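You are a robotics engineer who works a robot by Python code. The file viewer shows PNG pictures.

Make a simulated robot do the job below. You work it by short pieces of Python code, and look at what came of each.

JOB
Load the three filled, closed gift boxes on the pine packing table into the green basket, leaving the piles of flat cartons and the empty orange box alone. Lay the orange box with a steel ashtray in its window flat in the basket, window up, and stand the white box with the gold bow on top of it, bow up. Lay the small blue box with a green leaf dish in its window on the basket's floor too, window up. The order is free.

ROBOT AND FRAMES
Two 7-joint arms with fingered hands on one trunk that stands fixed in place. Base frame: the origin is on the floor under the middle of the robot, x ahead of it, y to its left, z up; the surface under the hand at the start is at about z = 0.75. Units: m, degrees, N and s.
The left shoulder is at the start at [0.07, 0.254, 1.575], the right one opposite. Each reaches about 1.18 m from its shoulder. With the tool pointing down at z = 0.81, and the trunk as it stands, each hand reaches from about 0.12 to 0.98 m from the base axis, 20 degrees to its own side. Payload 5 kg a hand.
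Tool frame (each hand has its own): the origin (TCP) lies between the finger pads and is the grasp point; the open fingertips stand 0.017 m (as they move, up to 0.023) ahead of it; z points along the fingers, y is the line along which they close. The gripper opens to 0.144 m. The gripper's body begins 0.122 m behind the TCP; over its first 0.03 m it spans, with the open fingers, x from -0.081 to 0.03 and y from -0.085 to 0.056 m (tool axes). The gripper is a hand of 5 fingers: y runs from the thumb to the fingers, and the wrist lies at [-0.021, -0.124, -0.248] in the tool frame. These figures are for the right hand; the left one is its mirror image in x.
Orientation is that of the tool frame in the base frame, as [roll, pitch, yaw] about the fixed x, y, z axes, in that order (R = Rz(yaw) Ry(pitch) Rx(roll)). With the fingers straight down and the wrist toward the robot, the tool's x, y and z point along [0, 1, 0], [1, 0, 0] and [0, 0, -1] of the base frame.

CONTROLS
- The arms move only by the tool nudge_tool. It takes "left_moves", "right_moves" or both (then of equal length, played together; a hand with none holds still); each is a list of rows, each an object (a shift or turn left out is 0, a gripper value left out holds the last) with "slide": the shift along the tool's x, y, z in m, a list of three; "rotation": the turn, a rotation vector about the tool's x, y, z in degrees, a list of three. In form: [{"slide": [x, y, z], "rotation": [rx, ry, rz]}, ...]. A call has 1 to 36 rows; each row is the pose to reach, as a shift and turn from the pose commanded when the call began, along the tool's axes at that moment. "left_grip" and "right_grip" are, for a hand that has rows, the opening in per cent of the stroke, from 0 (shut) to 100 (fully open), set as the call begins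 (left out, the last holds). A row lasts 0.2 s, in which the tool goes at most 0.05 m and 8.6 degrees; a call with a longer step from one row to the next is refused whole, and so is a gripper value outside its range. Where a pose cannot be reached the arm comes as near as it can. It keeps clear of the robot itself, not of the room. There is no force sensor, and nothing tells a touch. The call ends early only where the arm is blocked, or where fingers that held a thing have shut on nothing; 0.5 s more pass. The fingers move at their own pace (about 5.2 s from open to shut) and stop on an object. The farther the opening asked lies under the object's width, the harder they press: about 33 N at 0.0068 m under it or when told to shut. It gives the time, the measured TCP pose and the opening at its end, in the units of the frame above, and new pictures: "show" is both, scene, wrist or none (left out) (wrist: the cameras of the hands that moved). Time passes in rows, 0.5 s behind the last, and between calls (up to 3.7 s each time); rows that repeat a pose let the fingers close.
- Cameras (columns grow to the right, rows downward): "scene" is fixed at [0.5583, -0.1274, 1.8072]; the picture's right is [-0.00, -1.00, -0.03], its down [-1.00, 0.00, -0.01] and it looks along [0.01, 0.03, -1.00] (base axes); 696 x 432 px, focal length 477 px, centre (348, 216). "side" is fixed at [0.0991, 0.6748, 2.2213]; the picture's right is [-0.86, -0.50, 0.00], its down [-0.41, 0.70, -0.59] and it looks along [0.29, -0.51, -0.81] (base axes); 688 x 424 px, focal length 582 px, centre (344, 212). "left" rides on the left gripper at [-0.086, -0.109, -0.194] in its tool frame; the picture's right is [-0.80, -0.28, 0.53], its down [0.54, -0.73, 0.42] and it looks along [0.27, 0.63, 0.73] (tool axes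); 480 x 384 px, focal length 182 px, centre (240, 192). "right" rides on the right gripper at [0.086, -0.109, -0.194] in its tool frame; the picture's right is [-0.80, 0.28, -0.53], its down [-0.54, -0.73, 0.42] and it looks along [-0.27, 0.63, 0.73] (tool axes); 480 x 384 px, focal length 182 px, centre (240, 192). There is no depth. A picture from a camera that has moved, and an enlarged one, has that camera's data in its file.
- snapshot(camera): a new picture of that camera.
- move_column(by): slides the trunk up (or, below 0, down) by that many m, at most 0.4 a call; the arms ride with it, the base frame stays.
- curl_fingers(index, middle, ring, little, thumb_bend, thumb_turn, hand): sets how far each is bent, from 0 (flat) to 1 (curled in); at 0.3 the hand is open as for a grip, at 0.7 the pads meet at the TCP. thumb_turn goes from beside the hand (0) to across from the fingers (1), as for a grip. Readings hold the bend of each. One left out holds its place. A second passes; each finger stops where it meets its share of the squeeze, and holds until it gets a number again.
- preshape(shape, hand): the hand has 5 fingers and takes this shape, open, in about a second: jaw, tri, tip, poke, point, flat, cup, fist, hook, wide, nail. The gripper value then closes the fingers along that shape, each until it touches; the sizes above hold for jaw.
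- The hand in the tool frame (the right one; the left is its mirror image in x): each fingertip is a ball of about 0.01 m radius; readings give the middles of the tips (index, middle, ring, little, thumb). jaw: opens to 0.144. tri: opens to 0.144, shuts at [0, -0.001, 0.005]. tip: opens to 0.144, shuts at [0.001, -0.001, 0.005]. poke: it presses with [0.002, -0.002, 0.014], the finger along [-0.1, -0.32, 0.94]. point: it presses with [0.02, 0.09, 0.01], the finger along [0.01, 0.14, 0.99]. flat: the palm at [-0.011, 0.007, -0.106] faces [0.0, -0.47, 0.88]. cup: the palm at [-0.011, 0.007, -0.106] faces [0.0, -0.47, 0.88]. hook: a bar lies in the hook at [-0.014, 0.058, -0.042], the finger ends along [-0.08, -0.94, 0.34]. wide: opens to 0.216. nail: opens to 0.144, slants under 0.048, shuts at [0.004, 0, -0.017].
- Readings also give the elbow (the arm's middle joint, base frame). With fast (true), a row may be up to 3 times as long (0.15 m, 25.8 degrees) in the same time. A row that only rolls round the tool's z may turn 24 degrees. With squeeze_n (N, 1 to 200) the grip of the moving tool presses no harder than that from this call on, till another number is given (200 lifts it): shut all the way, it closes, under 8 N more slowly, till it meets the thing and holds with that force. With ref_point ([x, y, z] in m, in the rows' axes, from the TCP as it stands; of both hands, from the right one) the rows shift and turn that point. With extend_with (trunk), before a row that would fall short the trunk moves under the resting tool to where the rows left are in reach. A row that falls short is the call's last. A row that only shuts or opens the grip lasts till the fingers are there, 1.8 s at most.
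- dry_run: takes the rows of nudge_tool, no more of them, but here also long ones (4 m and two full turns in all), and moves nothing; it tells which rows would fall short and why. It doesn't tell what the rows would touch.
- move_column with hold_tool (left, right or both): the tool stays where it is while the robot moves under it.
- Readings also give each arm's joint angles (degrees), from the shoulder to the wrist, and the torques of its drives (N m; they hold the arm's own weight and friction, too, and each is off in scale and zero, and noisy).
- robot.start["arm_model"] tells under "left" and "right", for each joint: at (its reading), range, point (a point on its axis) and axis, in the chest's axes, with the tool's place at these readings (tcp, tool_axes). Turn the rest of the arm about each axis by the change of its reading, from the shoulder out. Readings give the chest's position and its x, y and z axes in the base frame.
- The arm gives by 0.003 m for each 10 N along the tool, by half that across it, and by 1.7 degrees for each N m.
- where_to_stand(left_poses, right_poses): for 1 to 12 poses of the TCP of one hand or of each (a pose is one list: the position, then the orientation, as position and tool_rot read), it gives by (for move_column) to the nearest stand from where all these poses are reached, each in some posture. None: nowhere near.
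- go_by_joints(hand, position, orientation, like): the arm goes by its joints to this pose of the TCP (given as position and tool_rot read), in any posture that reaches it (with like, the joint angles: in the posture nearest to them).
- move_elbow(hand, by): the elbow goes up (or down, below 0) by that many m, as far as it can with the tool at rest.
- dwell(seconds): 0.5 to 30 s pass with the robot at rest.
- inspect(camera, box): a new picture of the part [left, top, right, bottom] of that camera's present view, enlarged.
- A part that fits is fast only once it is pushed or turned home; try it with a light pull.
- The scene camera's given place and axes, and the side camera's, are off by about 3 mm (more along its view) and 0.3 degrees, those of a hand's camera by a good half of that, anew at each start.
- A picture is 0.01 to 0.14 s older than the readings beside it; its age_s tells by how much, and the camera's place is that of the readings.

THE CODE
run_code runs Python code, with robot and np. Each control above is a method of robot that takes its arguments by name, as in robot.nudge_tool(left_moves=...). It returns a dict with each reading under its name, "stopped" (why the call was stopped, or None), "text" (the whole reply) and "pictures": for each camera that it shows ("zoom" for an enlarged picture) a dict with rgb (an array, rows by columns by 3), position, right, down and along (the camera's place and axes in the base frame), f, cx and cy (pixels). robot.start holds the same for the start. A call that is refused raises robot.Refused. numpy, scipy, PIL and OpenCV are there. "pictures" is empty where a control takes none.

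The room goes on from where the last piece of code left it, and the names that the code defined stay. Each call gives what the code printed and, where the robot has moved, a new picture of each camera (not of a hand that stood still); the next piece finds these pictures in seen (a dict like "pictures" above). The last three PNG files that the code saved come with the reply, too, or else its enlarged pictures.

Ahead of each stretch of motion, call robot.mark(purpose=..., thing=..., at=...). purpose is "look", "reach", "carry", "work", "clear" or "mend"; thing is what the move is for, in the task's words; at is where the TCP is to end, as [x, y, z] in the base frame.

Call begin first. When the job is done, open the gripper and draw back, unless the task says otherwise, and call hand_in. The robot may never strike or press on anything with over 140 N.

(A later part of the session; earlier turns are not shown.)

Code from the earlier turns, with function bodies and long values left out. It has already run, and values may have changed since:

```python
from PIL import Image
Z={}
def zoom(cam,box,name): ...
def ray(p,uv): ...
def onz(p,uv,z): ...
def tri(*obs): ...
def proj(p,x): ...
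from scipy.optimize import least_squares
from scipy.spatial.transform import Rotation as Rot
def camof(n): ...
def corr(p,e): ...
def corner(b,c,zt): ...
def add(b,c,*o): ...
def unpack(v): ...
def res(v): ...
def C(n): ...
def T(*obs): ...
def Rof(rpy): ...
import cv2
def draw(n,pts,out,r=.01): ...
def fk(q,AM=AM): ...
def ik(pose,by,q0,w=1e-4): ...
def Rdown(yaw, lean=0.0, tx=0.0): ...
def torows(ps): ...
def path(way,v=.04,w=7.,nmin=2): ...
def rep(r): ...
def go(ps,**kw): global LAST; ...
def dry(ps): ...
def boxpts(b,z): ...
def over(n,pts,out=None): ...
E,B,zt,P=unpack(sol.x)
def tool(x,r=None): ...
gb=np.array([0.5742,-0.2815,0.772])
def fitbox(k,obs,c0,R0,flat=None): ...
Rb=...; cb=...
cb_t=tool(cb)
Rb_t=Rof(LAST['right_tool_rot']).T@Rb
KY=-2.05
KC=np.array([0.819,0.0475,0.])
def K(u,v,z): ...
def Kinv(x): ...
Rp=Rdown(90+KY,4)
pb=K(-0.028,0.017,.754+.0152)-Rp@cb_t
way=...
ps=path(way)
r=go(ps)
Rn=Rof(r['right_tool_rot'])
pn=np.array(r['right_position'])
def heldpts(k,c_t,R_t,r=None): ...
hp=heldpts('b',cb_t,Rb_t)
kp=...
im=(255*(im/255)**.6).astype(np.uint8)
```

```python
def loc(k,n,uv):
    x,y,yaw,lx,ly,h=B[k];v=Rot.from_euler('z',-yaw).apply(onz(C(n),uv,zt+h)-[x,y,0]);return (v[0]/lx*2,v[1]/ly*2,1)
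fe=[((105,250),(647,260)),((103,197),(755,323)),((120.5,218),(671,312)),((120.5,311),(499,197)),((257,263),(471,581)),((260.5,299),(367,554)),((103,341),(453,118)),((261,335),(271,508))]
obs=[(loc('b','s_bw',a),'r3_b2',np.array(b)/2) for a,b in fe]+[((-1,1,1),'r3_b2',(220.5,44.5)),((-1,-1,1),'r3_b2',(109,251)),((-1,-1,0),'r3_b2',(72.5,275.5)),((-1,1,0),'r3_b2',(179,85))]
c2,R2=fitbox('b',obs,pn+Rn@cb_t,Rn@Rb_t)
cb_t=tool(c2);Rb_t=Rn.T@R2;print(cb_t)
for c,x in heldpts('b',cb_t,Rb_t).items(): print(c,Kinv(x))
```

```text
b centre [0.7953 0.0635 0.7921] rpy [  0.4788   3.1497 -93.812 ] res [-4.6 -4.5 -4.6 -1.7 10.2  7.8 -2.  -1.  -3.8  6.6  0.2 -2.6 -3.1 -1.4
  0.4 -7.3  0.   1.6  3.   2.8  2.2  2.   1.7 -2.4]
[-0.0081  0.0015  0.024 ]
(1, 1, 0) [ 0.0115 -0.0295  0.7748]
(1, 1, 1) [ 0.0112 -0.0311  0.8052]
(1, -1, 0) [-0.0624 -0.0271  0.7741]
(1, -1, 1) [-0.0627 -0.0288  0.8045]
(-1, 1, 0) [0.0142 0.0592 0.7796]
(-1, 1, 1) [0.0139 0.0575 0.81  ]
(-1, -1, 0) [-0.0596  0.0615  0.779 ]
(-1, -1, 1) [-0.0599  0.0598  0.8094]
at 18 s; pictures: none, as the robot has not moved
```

```python
def rect(k,n,c,R,N=4000):
    lx,ly,h=B[k][3:];W,H=int(lx*N)+40,int(ly*N)+40
    gx,gy=np.meshgrid((np.arange(W)-W/2)/N,(np.arange(H)-H/2)/N)
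    X=c+np.stack([gx,gy,gx*0+h/2],-1).reshape(-1,3)@R.T
    uv=proj(C(n),X).reshape(H,W,2).astype(np.float32)
    return cv2.remap(Z[n]['rgb'],uv[...,0]-.5,uv[...,1]-.5,cv2.INTER_LINEAR),uv,gx,gy
def match(k,ref,n,c,R,thr=.8,w=22,s=14,step=22):
    x,y,yaw,lx,ly,h=B[k]
    A,_,gx,gy=rect(k,ref,np.array([x,y,zt+h/2]),Rot.from_euler('z',yaw).as_matrix())
    Bm,uv,_,_=rect(k,n,c,R);obs=[];vis=np.vstack([A,Bm]).copy()
    a=cv2.GaussianBlur(A,(0,0),1.2);b=cv2.copyMakeBorder(cv2.GaussianBlur(Bm,(0,0),1.2),s,s,s,s,cv2.BORDER_REPLICATE)
    H,W=gx.shape
    for i in np.linspace(20+w,H-21-w,(H-40-2*w)//step+1).astype(int):
        for j in np.linspace(20+w,W-21-w,(W-40-2*w)//step+1).astype(int):
            t=a[i-w:i+w+1,j-w:j+w+1];g=t.astype(float).mean(2);gy_,gx_=np.gradient(g)
            ev=np.linalg.eigvalsh([[np.mean(gx_**2),np.mean(gx_*gy_)],[np.mean(gx_*gy_),np.mean(gy_**2)]])
            if ev[0]<2 or ev[0]<.2*ev[1]:continue
            m=cv2.matchTemplate(b[i-w:i+w+1+2*s,j-w:j+w+1+2*s],t,cv2.TM_CCOEFF_NORMED)
            _,mx,_,(dj,di)=cv2.minMaxLoc(m)
            if mx>thr and 0<dj<2*s and 0<di<2*s:
                obs.append(((gx[i,j]/lx*2,gy[i,j]/ly*2,1),n,uv[i+di-s,j+dj-s]));cv2.circle(vis,(int(j+dj-s),int(H+i+di-s)),3,(255,0,0),1)
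    Image.fromarray(vis).save('m.png');return obs
cor=obs[-4:]
for it in range(2):
    o=match('b','s_bw','r3_b2',c2,R2);c2,R2=fitbox('b',o+cor,c2,R2)
cb_t=tool(c2);Rb_t=Rn.T@R2;print(cb_t)
for c,x in heldpts('b',cb_t,Rb_t).items(): print(c,Kinv(x))
```

```text
b centre [0.7913 0.0645 0.7987] rpy [ -1.4862   2.3267 -94.8392] res [-0.6 -0.3 -0.   0.4 -0.6 -0.8  0.  -0.1  0.6  0.5 -1.  -0.2 -0.2 -0.5
 -0.4 -0.4  0.1  0.2 -0.8 -0.5 -0.2  0.1  0.1 -0.7 -0.1 -0.6  0.4 -0.
 -0.8 -0.2 -0.2  0.4  0.1 -0.1 -0.2 -0.   0.4  0.5 -0.6 -0.6 -0.7 -0.4
  0.4 -0.2  0.1 -0.2  0.6  0.4 -1.5 -0.3 -0.1 -0.8  0.4 -0.3  0.2 -0.8
 -0.1 -0.8  0.1 -0.2 -0.2 -0.2  0.3 -0.2  0.  -0.2  0.5 -0.1  0.2 -0.1
  0.6  0.3  0.7 -0.   0.4 -0.1  0.1 -0.1 -0.2 -0.1 -0.4 -0.2  0.3 -0.4
 -0.6 -0.8 -0.7 -0.7  0.8  0.1  0.5 -0.   0.2 -0.1 -0.  -0.1 -0.3 -0.1
  0.4 -0.3 -0.7 -0.2 -0.3  0.3 -0.2 -0.3 -1.  -0.7 -0.2  0.7  1.9  0.8
  1.4  2.2 -1.   6.3  2.5  0.4]
b centre [0.7913 0.0646 0.7988] rpy [ -1.4764   2.3921 -94.841 ] res [ 0.   0.   0.   0.   0.   0.  -0.8 -0.5 -0.   0.  -1.1  0.4  0.4 -0.8
  0.   0.   0.   0.  -0.8 -0.4 -0.8 -0.4  0.4 -0.8  0.  -0.   0.   0.
 -0.8 -0.4 -0.3  0.9  0.4 -0.8  0.  -0.   0.   0.  -0.7 -0.4 -0.7 -0.4
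  0.4 -0.8  0.  -0.   0.  -0.  -0.7 -0.4  0.4 -0.7  0.  -0.   0.4 -0.7
  0.  -0.   0.4 -0.7  0.  -0.   0.  -0.   0.  -0.   0.  -0.1  0.  -0.
  0.7  0.4  0.  -0.1  0.  -0.   0.  -0.   0.  -0.   0.  -0.   0.3 -0.6
  0.3 -0.6 -0.6 -0.4  0.1 -0.1  0.  -0.   0.  -0.   0.  -0.   0.  -0.
  0.3 -0.6  0.   0.  -0.6 -0.4 -0.6 -0.4 -0.6 -0.4 -0.2  0.7  2.   0.7
  1.4  2.2 -1.1  6.2  2.4  0.3]
[-0.0068 -0.0026  0.0174]
(1, 1, 0) [ 0.006  -0.0294  0.7808]
(1, 1, 1) [ 0.0067 -0.0307  0.8112]
(1, -1, 0) [-0.0677 -0.0258  0.7827]
(1, -1, 1) [-0.067  -0.0272  0.8131]
(-1, 1, 0) [0.0103 0.0593 0.7845]
(-1, 1, 1) [0.0111 0.0579 0.8149]
(-1, -1, 0) [-0.0634  0.0628  0.7864]
(-1, -1, 1) [-0.0627  0.0615  0.8168]
at 18 s; pictures: m.png
```

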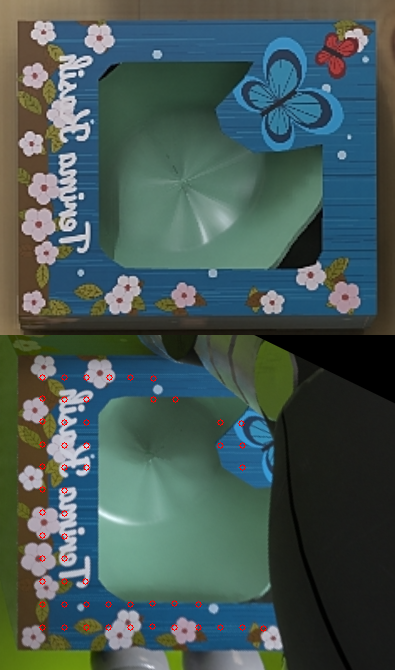

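```python
def fitbox(k,obs,c0,R0,verbose=True):
    lx,ly,h=B[k][3:];cp={n:C(n) for n in set(o[1] for o in obs)}
    def pts(v,c): return v[:3]+Rot.from_rotvec(v[3:]).as_matrix()@R0@np.array([c[0]*lx/2,c[1]*ly/2,(c[2]-.5)*h])
    def f(v):
        r=np.concatenate([proj(cp[n],pts(v,c))-uv for c,n,uv in obs])
        return np.r_[r,(v[:3]-c0)/.01,v[3:]/.15]
    s=least_squares(f,np.r_[c0,0,0,0],x_scale=.001,loss='soft_l1')
    R=Rot.from_rotvec(s.x[3:]).as_matrix()@R0
    if verbose:print(k,len(obs),'centre',s.x[:3],'rpy',Rot.from_matrix(R).as_euler('xyz',degrees=True),'rms',np.sqrt((s.fun[:-6]**2).mean()).round(2))
    return s.x[:3],R
for n in ['r1_bw','r2_b']:
    c,R=np.array([.5792,-.283,.766]),np.eye(3)
    for it in range(2): c,R=fitbox('b',match('b','s_bw',n,c,R),c,R)
zoom('side',[205,185,305,260],'d3_b');over('d3_b',list(heldpts('b',cb_t,Rb_t).values()))
```

```text
b 74 centre [ 0.5801 -0.2825  0.7648] rpy [-0.3037  0.2223 -0.2953] rms 0.22
b 74 centre [ 0.5801 -0.2825  0.7648] rpy [-0.3101  0.2416 -0.2975] rms 0.11
b 53 centre [ 0.5803 -0.2853  0.7659] rpy [-2.0159 -0.2498 -2.3811] rms 0.27
b 54 centre [ 0.5803 -0.2853  0.7658] rpy [-1.9828 -0.1123 -2.407 ] rms 0.11
d3_b (424, 688, 3) {'position': array([0.0991, 0.6748, 2.2213]), 'right': array([-0.8642, -0.5032,  0.    ]), 'down': array([-0.4079,  0.7005, -0.5856]), 'along': array([ 0.2947, -0.5061, -0.8106]), 'f': 3292.9, 'cx': 847.1, 'cy': 152.6, 'age_s': 0.086}
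at 18 s; pictures: m.png, d3_b.png
```

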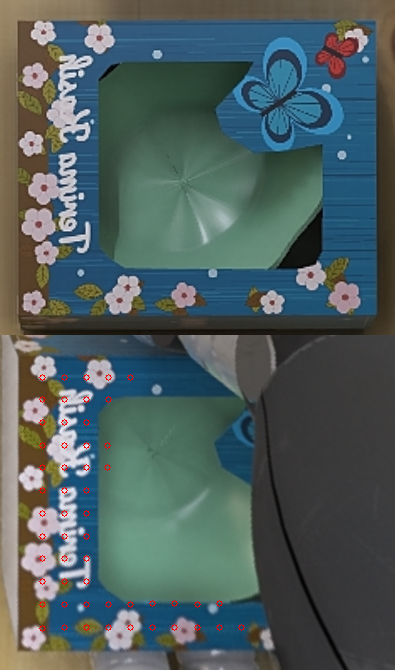

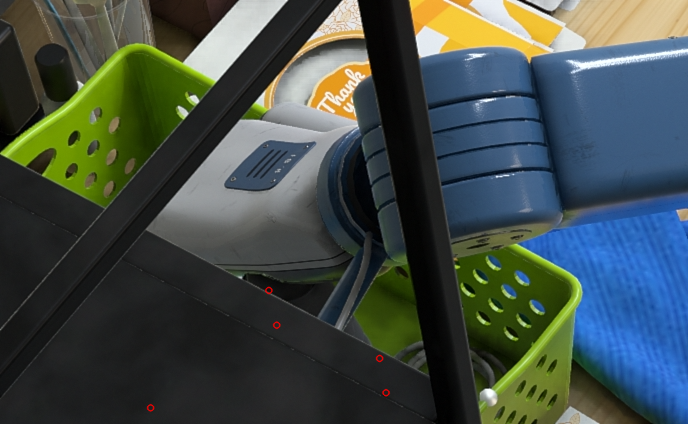

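```python
zoom('right',[185,185,265,270],'r3_b3')
c,R=c2,R2
for it in range(2): o=match('b','s_bw','r3_b3',c,R);c,R=fitbox('b',o,c,R)
assert len(o)>30 and np.linalg.norm(c-c2)<.004
cb_t=tool(c);Rb_t=Rn.T@R
Rp=Rof([0,0,-90+KY])@Rb_t.T
pb=K(-0.027,0.017,.766)-Rp@cb_t;print(pb,Rot.from_matrix(Rp).as_euler('xyz',degrees=True))
robot.mark(purpose='carry',thing='small blue box with a green leaf dish',at=pb.tolist())
r=go(path([(pb,Rp)],v=.02))
zoom('right',[185,185,265,270],'r4_b')
Rn=Rof(r['right_tool_rot']);pn=np.array(r['right_position']);c,R=pn+Rn@cb_t,Rn@Rb_t
for it in range(2): o=match('b','s_bw','r4_b',c,R);c,R=fitbox('b',o,c,R)
print(tool(c),cb_t,Kinv(c))
```

```text
r3_b3 (384, 480, 3) {'position': array([0.6869, 0.1475, 1.0154]), 'right': array([ 0.2523, -0.8385,  0.483 ]), 'down': array([-0.7418, -0.488 , -0.4598]), 'along': array([ 0.6213, -0.2423, -0.7452]), 'f': 819.8, 'cx': 307.8, 'cy': 31.6, 'age_s': 0.017}
b 55 centre [0.791  0.0645 0.7992] rpy [ -1.697    1.9374 -94.8339] rms 0.34
b 55 centre [0.7911 0.0645 0.7991] rpy [ -1.6688   1.9622 -94.8275] rms 0.18
[0.7948 0.0719 0.7834] [178.3329  -1.6546  90.9221]
{'stopped': None, 't': 18.7, 'right_position': [0.7951, 0.0724, 0.7843], 'right_tool_rot': [178.2, -1.5, 90.9], 'right_finger_gap': 0.0651, 'right_shape': 'jaw', 'right_bend': [0.52, 0.52, 0.53, 0.56, 0.51, 1.0], 'right_fingertips': [[0.0085, 0.0419, 0.0055], [-0.0159, 0.042, 0.006], [-0.039, 0.0414, -0.0002], [-0.0607, 0.0395, -0.017], [-0.0003, -0.0475, 0.0058]], 'right_joint angles': [44.3, 8.6, -54.1, 88.3, 10.5, -83.2, 53.3], 'right_joint torques': [42.58, -4.3, 11.93, 13.42, -1.88, 1.28, -0.2], 'right_elbow': [0.4109, -0.2964, 0.926], "right joints allow a turn about the tool's z of": [70.0, -140.0], 'chest position': [0.0041, 0.0006, 1.2449]}
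err [0.0003 0.0005 0.0009] [-0.1525 -0.1353 -0.0258]
r4_b (384, 480, 3) {'position': array([0.6803, 0.1516, 0.9772]), 'right': array([ 0.2801, -0.8059,  0.5217]), 'down': array([-0.7049, -0.5415, -0.4582]), 'along': array([ 0.6517, -0.2394, -0.7197]), 'f': 819.8, 'cx': 307.8, 'cy': 31.6, 'age_s': 0.033}
b 51 centre [0.7936 0.0658 0.7673] rpy [ -0.8561  -0.6539 -92.3345] rms 0.27
b 51 centre [0.7938 0.0658 0.767 ] rpy [ -0.7598  -0.6314 -92.3323] rms 0.2
[-0.0071 -0.0019  0.017 ] [-0.0069 -0.0027  0.0171] [-0.0258  0.0173  0.767 ]
at 19 s; pictures: scene, right, side, r3_b3.png, r4_b.png, m.png
```

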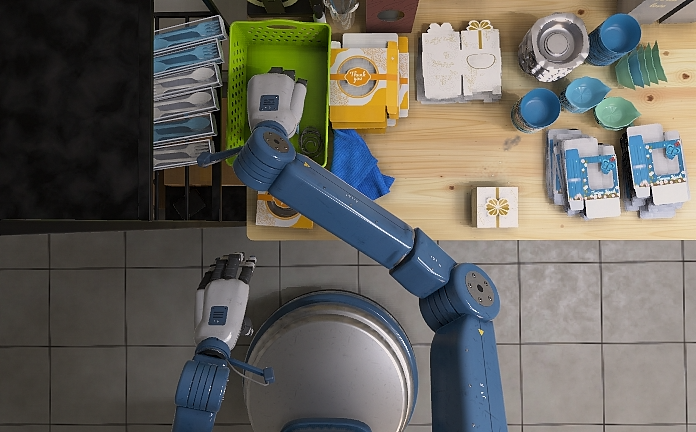

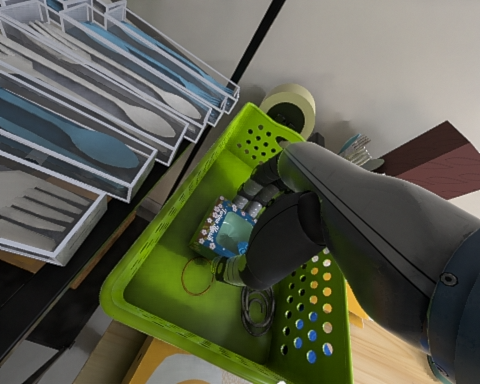

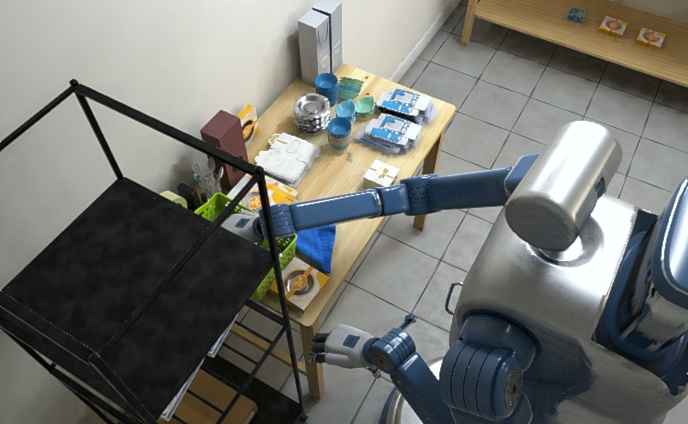

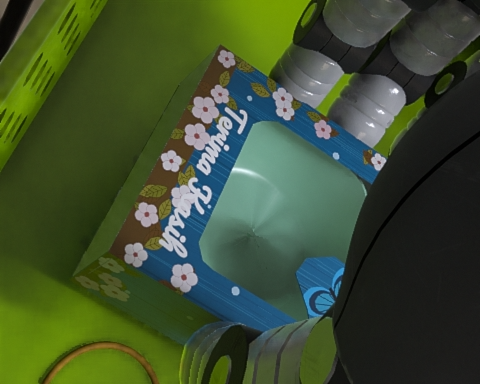

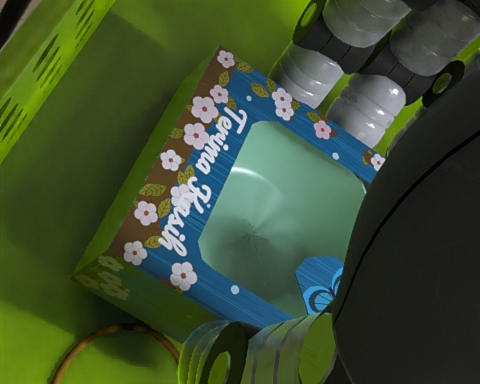

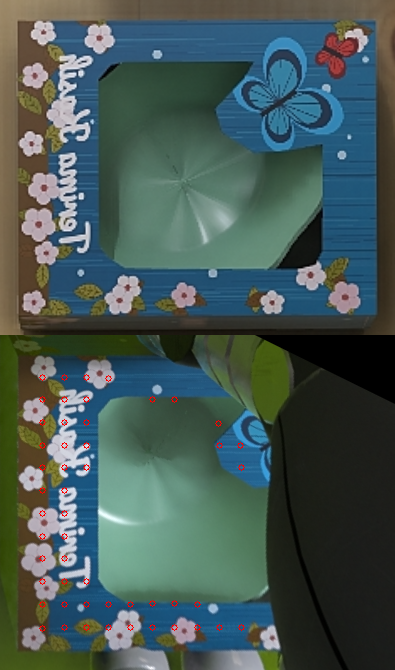

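```python
oy=np.degrees(B['o'][2]);Ro=Rdown(180+oy,-2,0.)
oc=np.array([B['o'][0],B['o'][1],0])
go_=oc+Rof([0,0,oy])@np.array([-0.0215,0.001,0])+[0,0,0.7682];print(go_)
robot.mark(purpose='clear',thing='small blue box with a green leaf dish',at=pb.tolist())
r=go([(pb,Rp)],right_grip=62)
way=[(pb+[0,-.002,.045],Rp),([0.765,0.052,0.895],Rdown(104,1)),([0.66,0.045,0.902],Rdown(150,-1)),([go_[0]-.002,go_[1],0.885],Ro),([go_[0]-.004,go_[1],0.825],Ro)]
ps=path(way);print(len(ps))
for p,R in ps: print(p,'cam',p+R@[.098,-.109,-.21],'thumb',p+R@[0,-.083,.014],'ring',p+R@[-.048,.082,.01],'lit',p+R@[-.07,.08,-.012])
dry(ps)
```

```text
[0.5892 0.0478 0.7682]
{'stopped': None, 't': 20.8, 'right_position': [0.7963, 0.0695, 0.7837], 'right_tool_rot': [178.2, -1.6, 91.0], 'right_finger_gap': 0.0905, 'right_shape': 'jaw', 'right_bend': [0.45, 0.45, 0.46, 0.44, 0.44, 0.99], 'right_fingertips': [[0.008, 0.0545, 0.0063], [-0.0161, 0.0541, 0.0063], [-0.0389, 0.055, 0.0001], [-0.0596, 0.0577, -0.0173], [0.0, -0.0554, 0.0055]], 'right_joint angles': [44.2, 8.8, -54.1, 88.5, 10.5, -83.0, 53.4], 'right_joint torques': [43.37, -4.76, 12.64, 14.59, -1.92, 1.41, -0.27], 'right_elbow': [0.4113, -0.2977, 0.9239], "right joints allow a turn about the tool's z of": [70.0, -140.0], 'chest position': [0.0044, 0.0007, 1.2448]}
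err [ 0.0015 -0.0024  0.0003] [-0.0523 -0.1338  0.0741]
18
[0.7948 0.0716 0.7987] cam [0.6782 0.1617 1.0082] thumb [0.7122 0.0707 0.7823] ring [0.8778 0.0251 0.7897] lit [0.8755 0.0025 0.811 ]
[0.7948 0.0698 0.8293] cam [0.6782 0.1599 1.0388] thumb [0.7122 0.0689 0.8129] ring [0.8778 0.0234 0.8203] lit [0.8755 0.0007 0.8416]
[0.7856 0.0621 0.8654] cam [0.6656 0.1449 1.076 ] thumb [0.7031 0.0554 0.8501] ring [0.8716 0.0216 0.8556] lit [ 0.8712 -0.001   0.877 ]
[0.7706 0.0537 0.8912] cam [0.6446 0.1238 1.1029] thumb [0.6892 0.0373 0.8771] ring [0.8605 0.0232 0.8805] lit [0.863  0.0009 0.902 ]
[0.7554 0.0507 0.8964] cam [0.6219 0.1068 1.1076] thumb [0.6766 0.0249 0.8823] ring [0.8483 0.0309 0.8858] lit [0.8534 0.0091 0.9075]
[0.7406 0.049  0.8983] cam [0.6007 0.0901 1.1088] thumb [0.6653 0.0141 0.8841] ring [0.8352 0.0401 0.8881] lit [0.8427 0.0191 0.9099]
[0.7259 0.0475 0.8997] cam [0.5815 0.0731 1.1096] thumb [0.6552 0.0041 0.8855] ring [0.8209 0.0497 0.8898] lit [0.8307 0.0298 0.9118]
[0.7111 0.0465 0.9007] cam [0.564  0.0559 1.1101] thumb [ 0.646  -0.005   0.8865] ring [0.8052 0.0596 0.8911] lit [0.8172 0.0411 0.9132]
[0.696  0.0457 0.9014] cam [0.5481 0.0387 1.1104] thumb [ 0.6374 -0.0131  0.8872] ring [0.788  0.0697 0.892 ] lit [0.802  0.0528 0.9142]
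[0.6804 0.0452 0.9018] cam [0.5337 0.0218 1.1104] thumb [ 0.6291 -0.02    0.8877] ring [0.769  0.0798 0.8926] lit [0.7848 0.0647 0.9148]
[0.664 0.045 0.902] cam [0.5205 0.0053 1.1103] thumb [ 0.6207 -0.0258  0.888 ] ring [0.748  0.0896 0.8928] lit [0.7654 0.0766 0.9152]
[0.6467 0.0452 0.9015] cam [ 0.5081 -0.0105  1.1095] thumb [ 0.612  -0.0302  0.8875] ring [0.7249 0.0993 0.8925] lit [0.7436 0.0884 0.9149]
[0.6286 0.0459 0.8997] cam [ 0.4966 -0.0254  1.1072] thumb [ 0.603  -0.0331  0.8857] ring [0.7    0.1087 0.8909] lit [0.7198 0.1001 0.9134]
[0.61   0.0467 0.8965] cam [ 0.4862 -0.0393  1.1035] thumb [ 0.5938 -0.0347  0.8825] ring [0.6736 0.1175 0.8879] lit [0.6941 0.1112 0.9105]
[0.5902 0.0477 0.889 ] cam [ 0.4763 -0.0521  1.0955] thumb [ 0.5837 -0.035   0.875 ] ring [0.6452 0.1254 0.8807] lit [0.6662 0.1216 0.9034]
[0.5856 0.0478 0.8578] cam [ 0.4729 -0.0534  1.0643] thumb [ 0.5802 -0.035   0.8438] ring [0.6396 0.1262 0.8495] lit [0.6606 0.1227 0.8723]
[0.5852 0.0478 0.8359] cam [ 0.4725 -0.0534  1.0424] thumb [ 0.5798 -0.035   0.8219] ring [0.6392 0.1262 0.8276] lit [0.6603 0.1227 0.8504]
[0.5852 0.0478 0.825 ] cam [ 0.4725 -0.0534  1.0315] thumb [ 0.5798 -0.035   0.811 ] ring [0.6392 0.1262 0.8167] lit [0.6602 0.1227 0.8394]
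every row is in reach
right fingertips at the last pose, as now bent (base frame): [[0.582, 0.102, 0.819], [0.606, 0.1, 0.82], [0.628, 0.1, 0.827], [0.649, 0.101, 0.845], [0.582, -0.008, 0.821]]
at 21 s; pictures: scene, right, side
```

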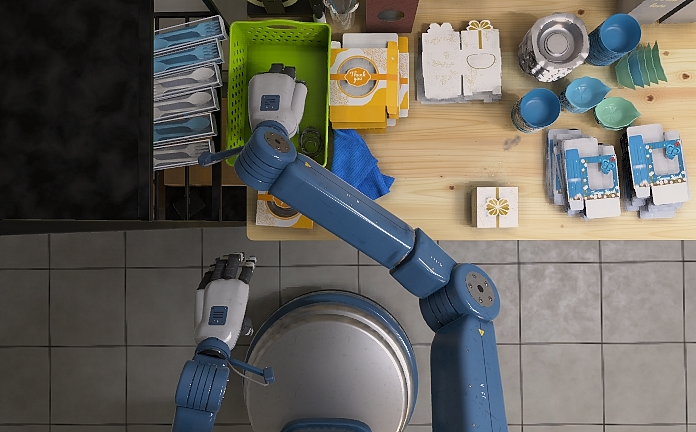

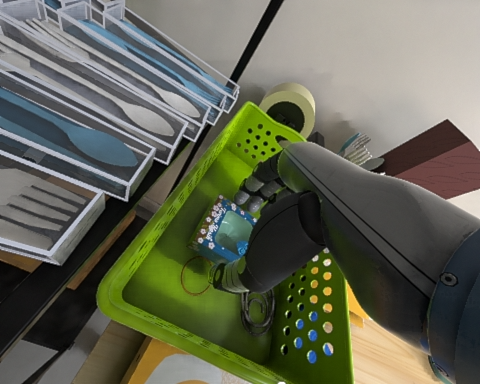

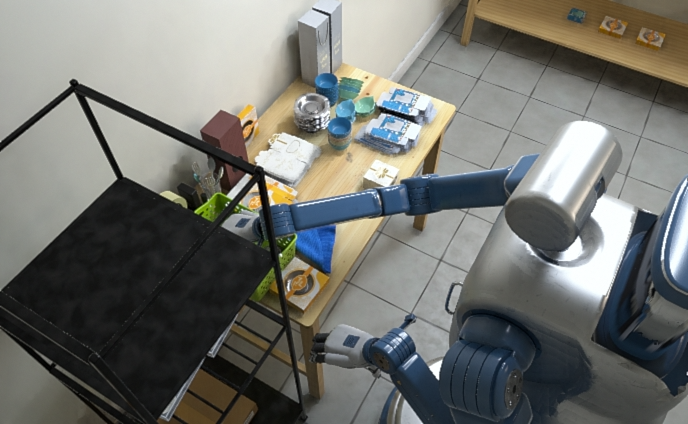

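```python
robot.mark(purpose='reach',thing='orange box with a steel ashtray',at=go_.tolist())
way[-2]=([go_[0]-.002,go_[1]+.002,0.885],Ro);way[-1]=([go_[0]-.003,go_[1]+.002,0.815],Ro)
r=go(path(way),right_grip=95)
zoom('left',[185,0,315,125],'l5_o')
zoom('right',[160,160,300,330],'r5_o');over('r5_o',list(boxpts(B['o'],zt).values()))
zoom('scene',[220,20,340,150],'s5_k');over('s5_k',kp)
```

```text
{'stopped': None, 't': 25.0, 'right_position': [0.5848, 0.0495, 0.8161], 'right_tool_rot': [-179.8, 2.2, 175.9], 'right_finger_gap': 0.1362, 'right_shape': 'jaw', 'right_bend': [0.32, 0.32, 0.32, 0.36, 0.33, 0.98], 'right_fingertips': [[0.0084, 0.0755, 0.0057], [-0.016, 0.0778, 0.0056], [-0.039, 0.0795, 0.0016], [-0.0599, 0.0721, -0.0235], [0.0, -0.08, 0.004]], 'right_joint angles': [42.9, 26.3, -55.4, 110.2, 63.8, -74.6, -22.2], 'right_joint torques': [36.27, 2.29, 15.37, 11.81, 0.73, 2.04, -0.2], 'right_elbow': [0.3793, -0.4368, 0.9422], "right joints allow a turn about the tool's z of": [110.0, -170.0], 'chest position': [0.0044, 0.0, 1.2434]}
err [-0.0014 -0.0003  0.0011] [-0.2136 -0.1853 -0.0503]
l5_o (384, 480, 3) {'position': array([0.2819, 0.0595, 0.9042]), 'right': array([-0.287 , -0.7957, -0.5333]), 'down': array([-0.7258,  0.544 , -0.4212]), 'along': array([ 0.6252,  0.2663, -0.7336]), 'f': 557.5, 'cx': 209.3, 'cy': 589.8, 'age_s': 0.038}
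r5_o (384, 480, 3) {'position': array([ 0.4838, -0.0525,  1.0066]), 'right': array([0.7942, 0.229 , 0.5628]), 'down': array([ 0.5042, -0.7652, -0.4004]), 'along': array([ 0.339 ,  0.6018, -0.7232]), 'f': 409.9, 'cx': 262.6, 'cy': 72.3, 'age_s': 0.023}
s5_k (432, 696, 3) {'position': array([ 0.5583, -0.1274,  1.8072]), 'right': array([-0.0002, -0.9996, -0.0272]), 'down': array([-0.9999,  0.0006, -0.0133]), 'along': array([ 0.0133,  0.0272, -0.9995]), 'f': 1584.9, 'cx': 574.0, 'cy': 651.3, 'age_s': 0.102}
at 25 s; pictures: scene, right, side, l5_o.png, r5_o.png, s5_k.png
```

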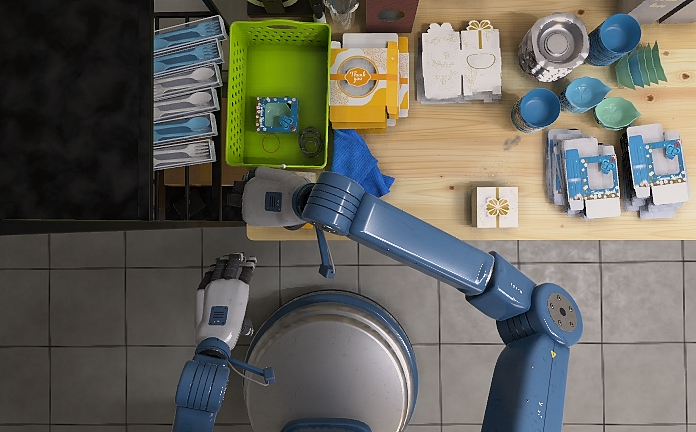

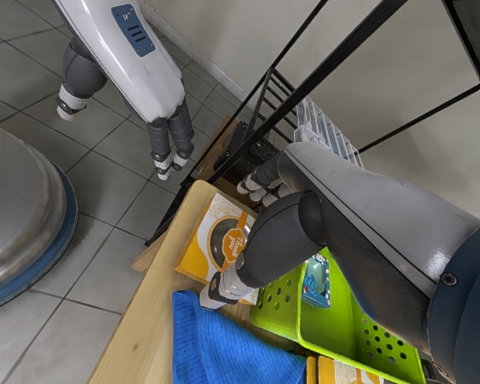

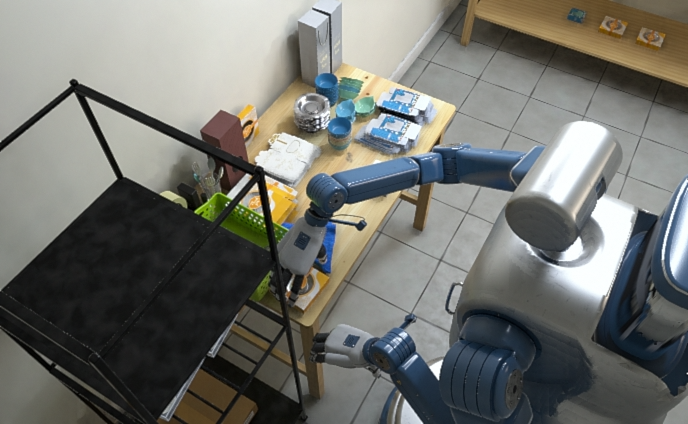

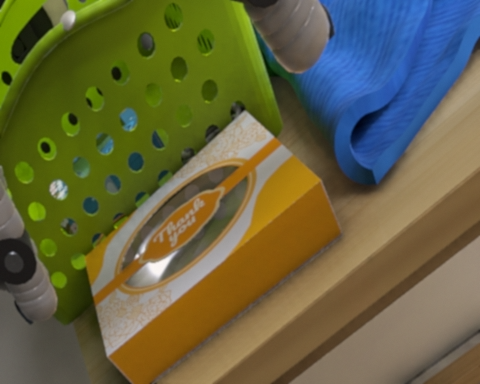

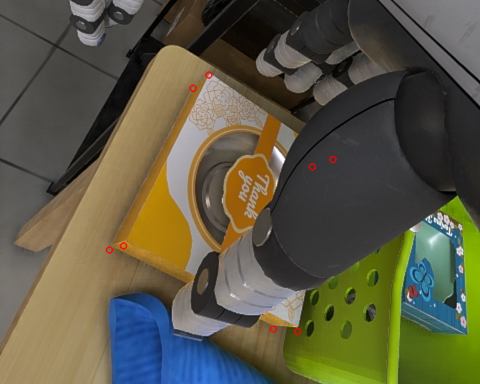

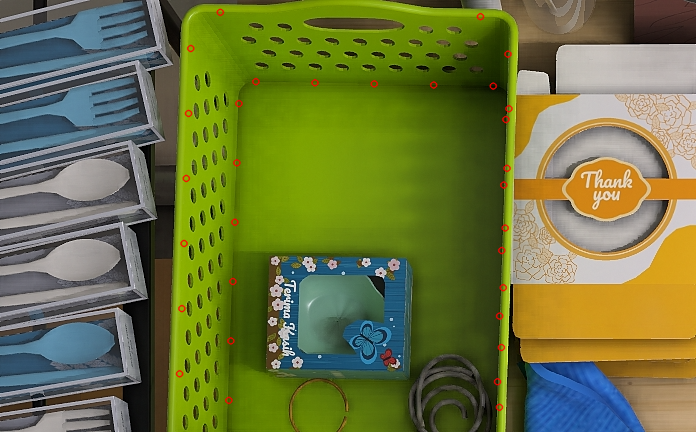

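```python
for uv in [(270,256),(407,259),(404,372),(266,368)]: print('blue',Kinv(onz(C('s5_k'),uv,.7835)))
print('cloth tip',T(('l5_o',(376,184)),('s_orange',(491,317)),('r5_o',(111,299))))
print('cloth fold',T(('l5_o',(336,135)),('s_orange',(479,278))),T(('l5_o',(352,103)),('s_orange',(497,260))))
print('thumb tip',proj(C('l5_o'),np.array(r['right_position'])+Rof(r['right_tool_rot'])@r['right_fingertips'][4]))
co,Ro_=np.array([*B['o'][:2],zt+B['o'][5]/2]),Rof([0,0,oy])
for it in range(2): o=match('o','s_orange','r5_o',co,Ro_,thr=.8,w=30,step=30);co,Ro_=fitbox('o',o+[((-1,1,1),'r5_o',(209,76)),((-1,-1,1),'r5_o',(122,251)),((1,-1,1),'r5_o',(298,328))],co,Ro_)
zoom('scene',[230,150,330,235],'s5_h')
zoom('left',[130,0,330,150],'l5_h')
zoom('right',[160,255,260,335],'r5_t')
```

```text
blue [0.0101 0.0595 0.7835]
blue [ 0.0102 -0.0303  0.7835]
blue [-0.0635 -0.0307  0.7835]
blue [-0.0631  0.0597  0.7835]
cloth tip (array([ 0.5567, -0.0342,  0.7513]), [0.0011, 0.0001, 0.001])
cloth fold (array([ 0.5761, -0.031 ,  0.7717]), [0.0011, 0.0011]) (array([ 0.5842, -0.0424,  0.7747]), [0.0033, 0.0033])
thumb tip [292.4234  35.3497]
o 38 centre [0.6109 0.0473 0.7631] rpy [ 0.2318 -0.4159 -4.2164] rms 1.14
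o 39 centre [0.611  0.0474 0.7629] rpy [ 0.317  -0.5481 -4.236 ] rms 1.16
s5_h (432, 696, 3) {'position': array([ 0.5583, -0.1274,  1.8072]), 'right': array([-0.0002, -0.9996, -0.0272]), 'down': array([-0.9999,  0.0006, -0.0133]), 'along': array([ 0.0133,  0.0272, -0.9995]), 'f': 2424.0, 'cx': 693.6, 'cy': 335.4, 'age_s': 0.102}
l5_h (384, 480, 3) {'position': array([0.2819, 0.0595, 0.9042]), 'right': array([-0.287 , -0.7957, -0.5333]), 'down': array([-0.7258,  0.544 , -0.4212]), 'along': array([ 0.6252,  0.2663, -0.7336]), 'f': 435.5, 'cx': 264.0, 'cy': 460.8, 'age_s': 0.038}
r5_t (384, 480, 3) {'position': array([ 0.4838, -0.0525,  1.0066]), 'right': array([0.7942, 0.229 , 0.5628]), 'down': array([ 0.5042, -0.7652, -0.4004]), 'along': array([ 0.339 ,  0.6018, -0.7232]), 'f': 871.0, 'cx': 384.0, 'cy': -302.4, 'age_s': 0.023}
at 25 s; pictures: s5_h.png, l5_h.png, r5_t.png
```

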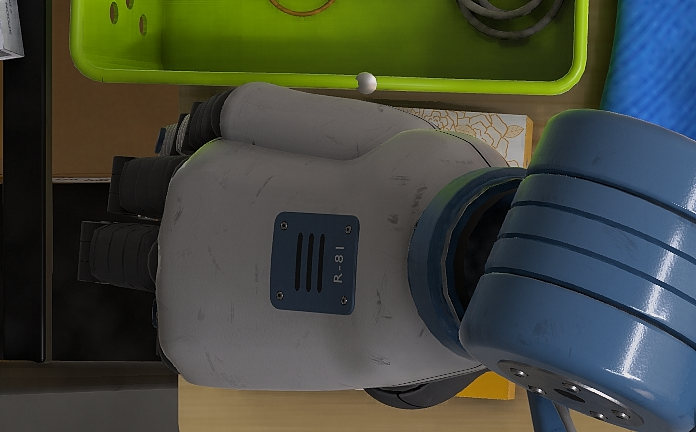

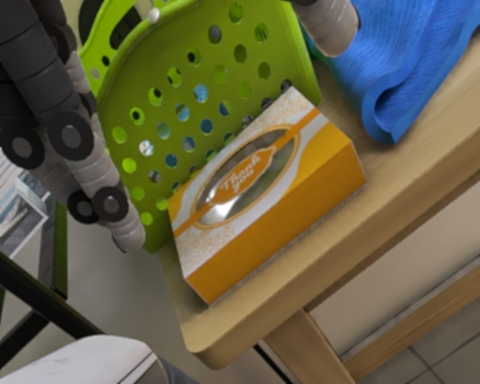

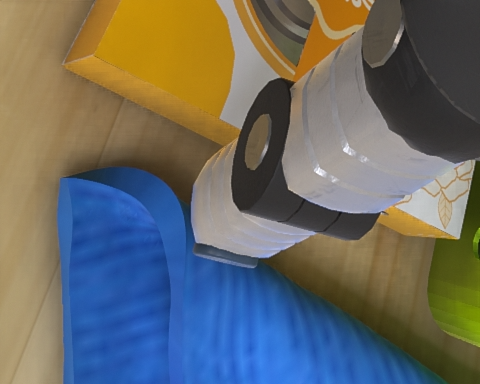

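```python
Ro=Rdown(180+oy,-1.3,0.)
go_=np.array([0.590,0.055,0.7675])
robot.mark(purpose='reach',thing='orange box with a steel ashtray',at=go_.tolist())
r=go(path([([0.589,0.0545,0.793],Ro),(go_,Ro)],v=.02))
zoom('left',[185,10,315,125],'l6_o');over('l6_o',list(boxpts(B['o'],zt).values()))
zoom('right',[160,150,300,330],'r6_o');over('r6_o',list(boxpts(B['o'],zt).values()))
for it in range(2): o=match('o','s_orange','r6_o',co,Ro_,thr=.8,w=30,step=30);co,Ro_=fitbox('o',o,co,Ro_)
print(tool(co))
zoom('scene',[230,150,330,235],'s6_h')
```

```text
{'stopped': None, 't': 26.5, 'right_position': [0.5891, 0.0544, 0.7687], 'right_tool_rot': [-179.8, 1.5, 175.9], 'right_finger_gap': 0.1362, 'right_shape': 'jaw', 'right_bend': [0.32, 0.32, 0.32, 0.36, 0.33, 0.98], 'right_fingertips': [[0.0084, 0.0755, 0.0057], [-0.016, 0.0778, 0.0056], [-0.039, 0.0795, 0.0016], [-0.0599, 0.0721, -0.0235], [0.0, -0.08, 0.004]], 'right_joint angles': [40.6, 25.5, -56.9, 106.1, 62.5, -71.4, -25.4], 'right_joint torques': [36.33, 2.28, 15.09, 12.77, 0.79, 1.91, -0.18], 'right_elbow': [0.3686, -0.4271, 0.9253], "right joints allow a turn about the tool's z of": [120.0, -170.0], 'chest position': [0.0043, 0.0, 1.2435]}
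err [-0.0009 -0.0006  0.0012] [-0.2137 -0.1853 -0.0479]
l6_o (384, 480, 3) {'position': array([0.2819, 0.0596, 0.9042]), 'right': array([-0.2869, -0.7958, -0.5333]), 'down': array([-0.7258,  0.544 , -0.4212]), 'along': array([ 0.6252,  0.2663, -0.7336]), 'f': 605.9, 'cx': 206.6, 'cy': 607.7, 'age_s': 0.032}
r6_o (384, 480, 3) {'position': array([ 0.4907, -0.0462,  0.962 ]), 'right': array([0.7997, 0.2301, 0.5545]), 'down': array([ 0.5014, -0.764 , -0.4061]), 'along': array([ 0.3302,  0.6028, -0.7264]), 'f': 387.1, 'cx': 261.3, 'cy': 89.6, 'age_s': 0.017}
o 13 centre [0.6115 0.0493 0.7638] rpy [-0.1407 -0.2599 -4.2922] rms 0.14
o 13 centre [0.6115 0.0493 0.7638] rpy [-0.1407 -0.2599 -4.2922] rms 0.0
[-0.0225 -0.0035  0.0055]
s6_h (432, 696, 3) {'position': array([ 0.5583, -0.1274,  1.8072]), 'right': array([-0.0002, -0.9996, -0.0272]), 'down': array([-0.9999,  0.0006, -0.0133]), 'along': array([ 0.0133,  0.0272, -0.9995]), 'f': 2424.0, 'cx': 693.6, 'cy': 335.4, 'age_s': 0.062}
at 27 s; pictures: scene, right, side, r6_o.png, m.png, s6_h.png
```

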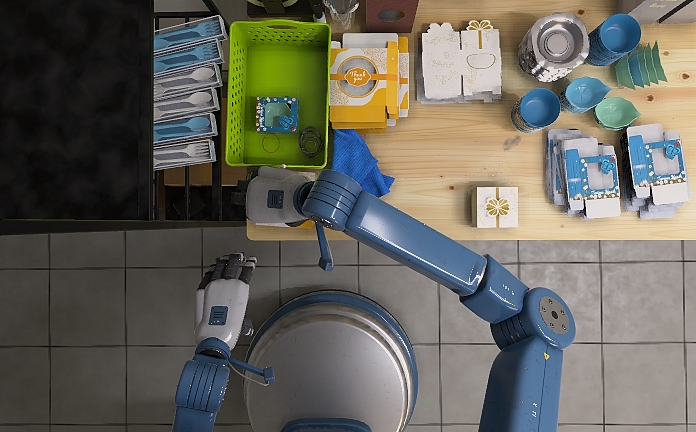

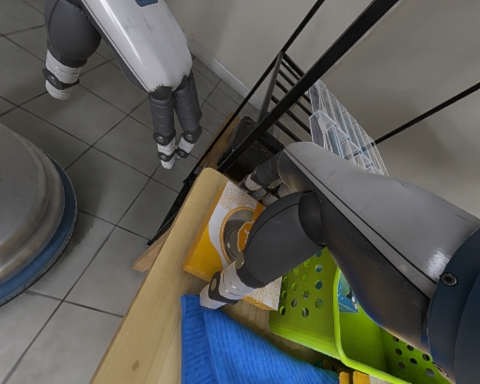

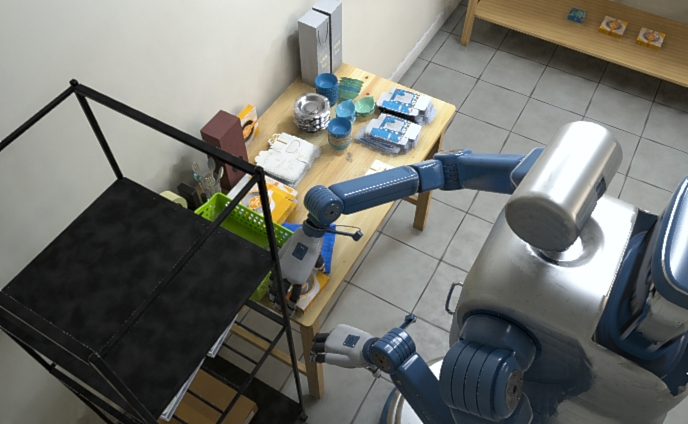

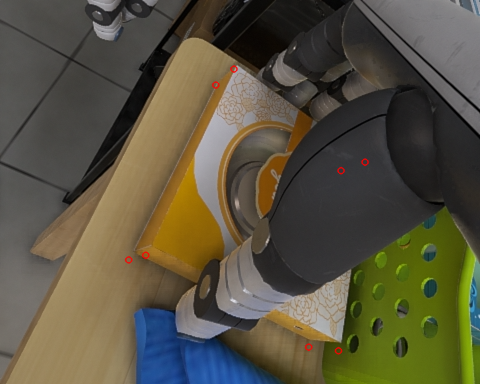

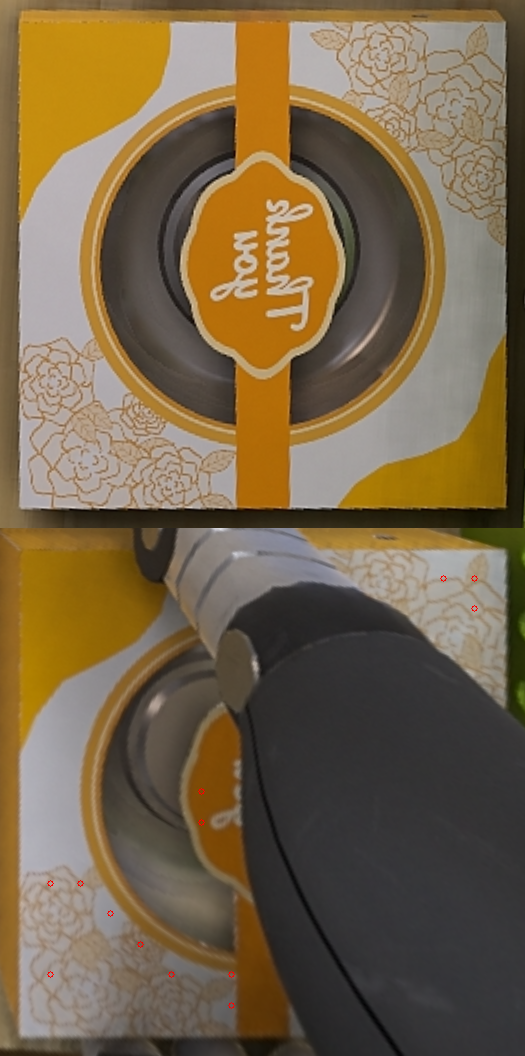

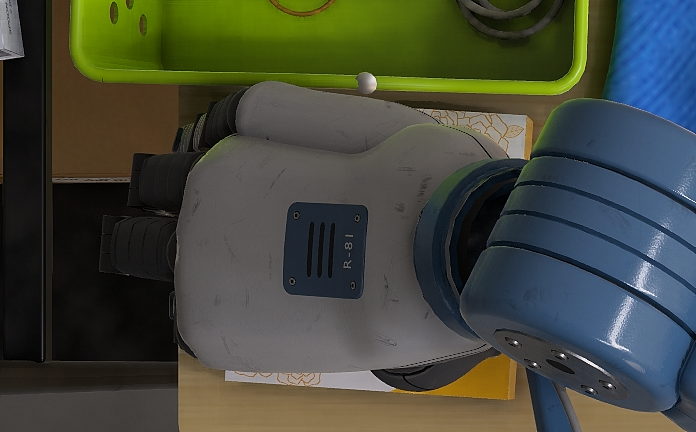

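```python
r=go([(go_,Ro)],right_grip=0,squeeze_n=24)
zoom('left',[185,10,315,125],'l7_o');over('l7_o',list(boxpts(B['o'],zt).values()))
zoom('right',[160,150,300,330],'r7_o')
for it in range(2): o=match('o','s_orange','r7_o',co,Ro_,thr=.75,w=30,s=24,step=24);co,Ro_=fitbox('o',o,co,Ro_)
print(tool(co))
import os;os.remove('m.png')
zoom('scene',[230,150,330,235],'s7_h')
```

```text
{'stopped': None, 't': 29.2, 'right_position': [0.5892, 0.0545, 0.7691], 'right_tool_rot': [180.0, 1.4, 176.0], 'right_finger_gap': 0.127, 'right_shape': 'jaw', 'right_bend': [0.34, 0.38, 0.39, 0.39, 0.35, 0.98], 'right_fingertips': [[0.0083, 0.0714, 0.0072], [-0.0159, 0.068, 0.0056], [-0.0393, 0.0667, 0.0009], [-0.0597, 0.0691, -0.0209], [0.0008, -0.0653, 0.0062]], 'right_joint angles': [40.5, 25.5, -56.8, 106.2, 62.7, -71.2, -25.6], 'right_joint torques': [34.62, 2.88, 14.01, 11.99, 0.62, 1.61, -0.25], 'right_elbow': [0.3686, -0.4318, 0.9263], "right joints allow a turn about the tool's z of": [120.0, -170.0], 'chest position': [0.0042, 0.0, 1.2435]}
err [-0.0008 -0.0005  0.0016] [-0.007  -0.0998  0.057 ]
l7_o (384, 480, 3) {'position': array([0.2819, 0.0596, 0.9042]), 'right': array([-0.2869, -0.7957, -0.5334]), 'down': array([-0.7258,  0.544 , -0.4212]), 'along': array([ 0.6252,  0.2663, -0.7336]), 'f': 605.9, 'cx': 206.6, 'cy': 607.7, 'age_s': 0.021}
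r7_o (384, 480, 3) {'position': array([ 0.4915, -0.048 ,  0.9615]), 'right': array([0.8005, 0.2258, 0.5551]), 'down': array([ 0.4998, -0.7626, -0.4106]), 'along': array([ 0.3307,  0.6062, -0.7233]), 'f': 387.1, 'cx': 261.3, 'cy': 89.6, 'age_s': 0.039}
o 21 centre [0.6145 0.0556 0.7598] rpy [-1.801  -2.3768 -6.6906] rms 0.37
o 21 centre [0.6144 0.0556 0.7599] rpy [-1.9372 -2.3478 -6.8472] rms 0.35
[-0.0248  0.0028  0.0098]
s7_h (432, 696, 3) {'position': array([ 0.5583, -0.1274,  1.8072]), 'right': array([-0.0002, -0.9996, -0.0272]), 'down': array([-0.9999,  0.0006, -0.0133]), 'along': array([ 0.0133,  0.0272, -0.9995]), 'f': 2424.0, 'cx': 693.6, 'cy': 335.4, 'age_s': 0.084}
at 29 s; pictures: scene, right, side, l7_o.png, r7_o.png, s7_h.png
```

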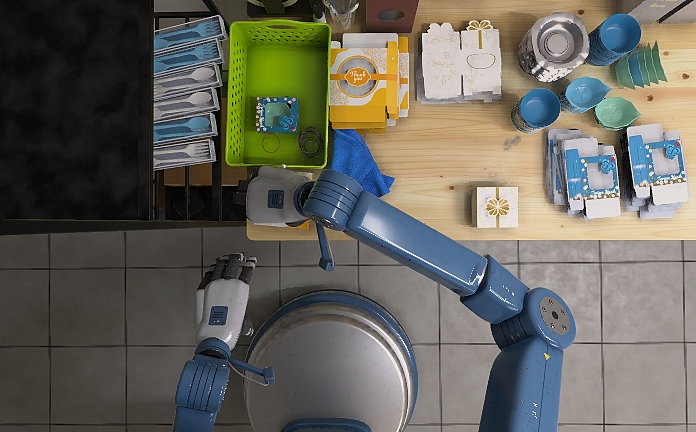

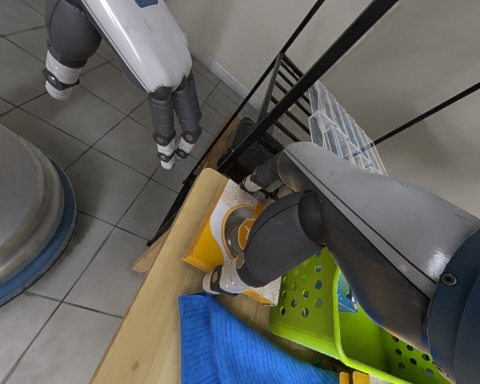

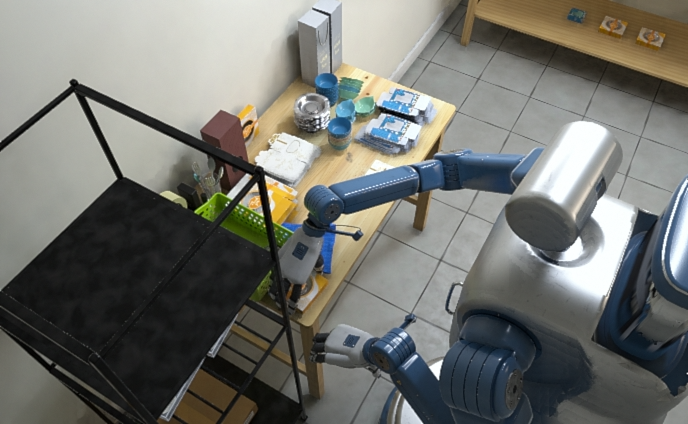

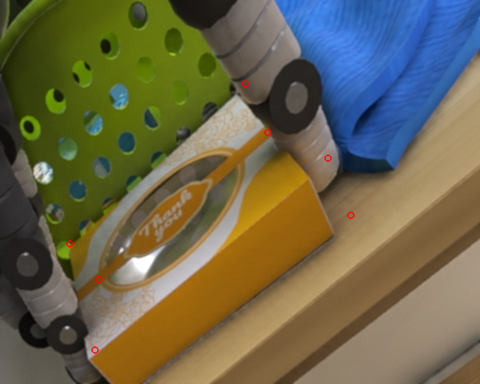

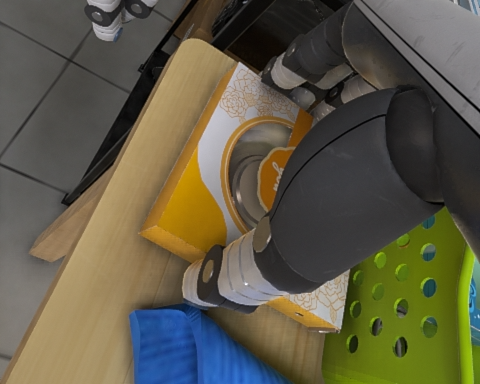

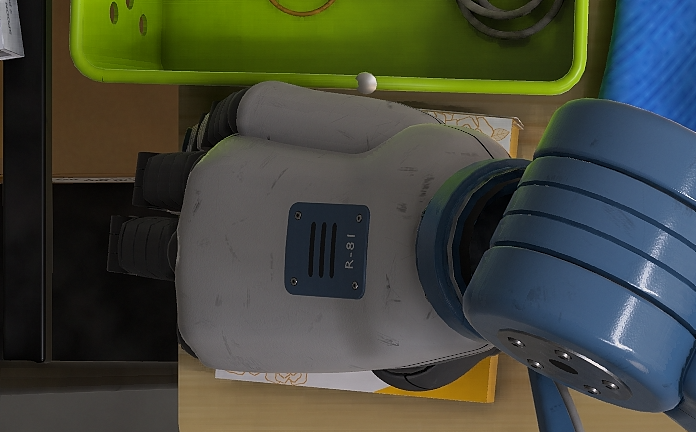

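```python
zoom('right',[170,225,235,300],'r7_a')
zoom('right',[235,265,300,320],'r7_b')
zoom('scene',[280,160,330,235],'s7_a')
```

```text
r7_a (384, 480, 3) {'position': array([ 0.4915, -0.048 ,  0.9615]), 'right': array([0.8005, 0.2258, 0.5551]), 'down': array([ 0.4998, -0.7626, -0.4106]), 'along': array([ 0.3307,  0.6062, -0.7233]), 'f': 929.1, 'cx': 432.0, 'cy': -169.0, 'age_s': 0.039}
r7_b (384, 480, 3) {'position': array([ 0.4915, -0.048 ,  0.9615]), 'right': array([0.8005, 0.2258, 0.5551]), 'down': array([ 0.4998, -0.7626, -0.4106]), 'along': array([ 0.3307,  0.6062, -0.7233]), 'f': 1266.9, 'cx': 48.0, 'cy': -509.7, 'age_s': 0.039}
s7_a (432, 696, 3) {'position': array([ 0.5583, -0.1274,  1.8072]), 'right': array([-0.0002, -0.9996, -0.0272]), 'down': array([-0.9999,  0.0006, -0.0133]), 'along': array([ 0.0133,  0.0272, -0.9995]), 'f': 2747.2, 'cx': 595.7, 'cy': 322.6, 'age_s': 0.084}
at 29 s; pictures: r7_a.png, r7_b.png, s7_a.png
```

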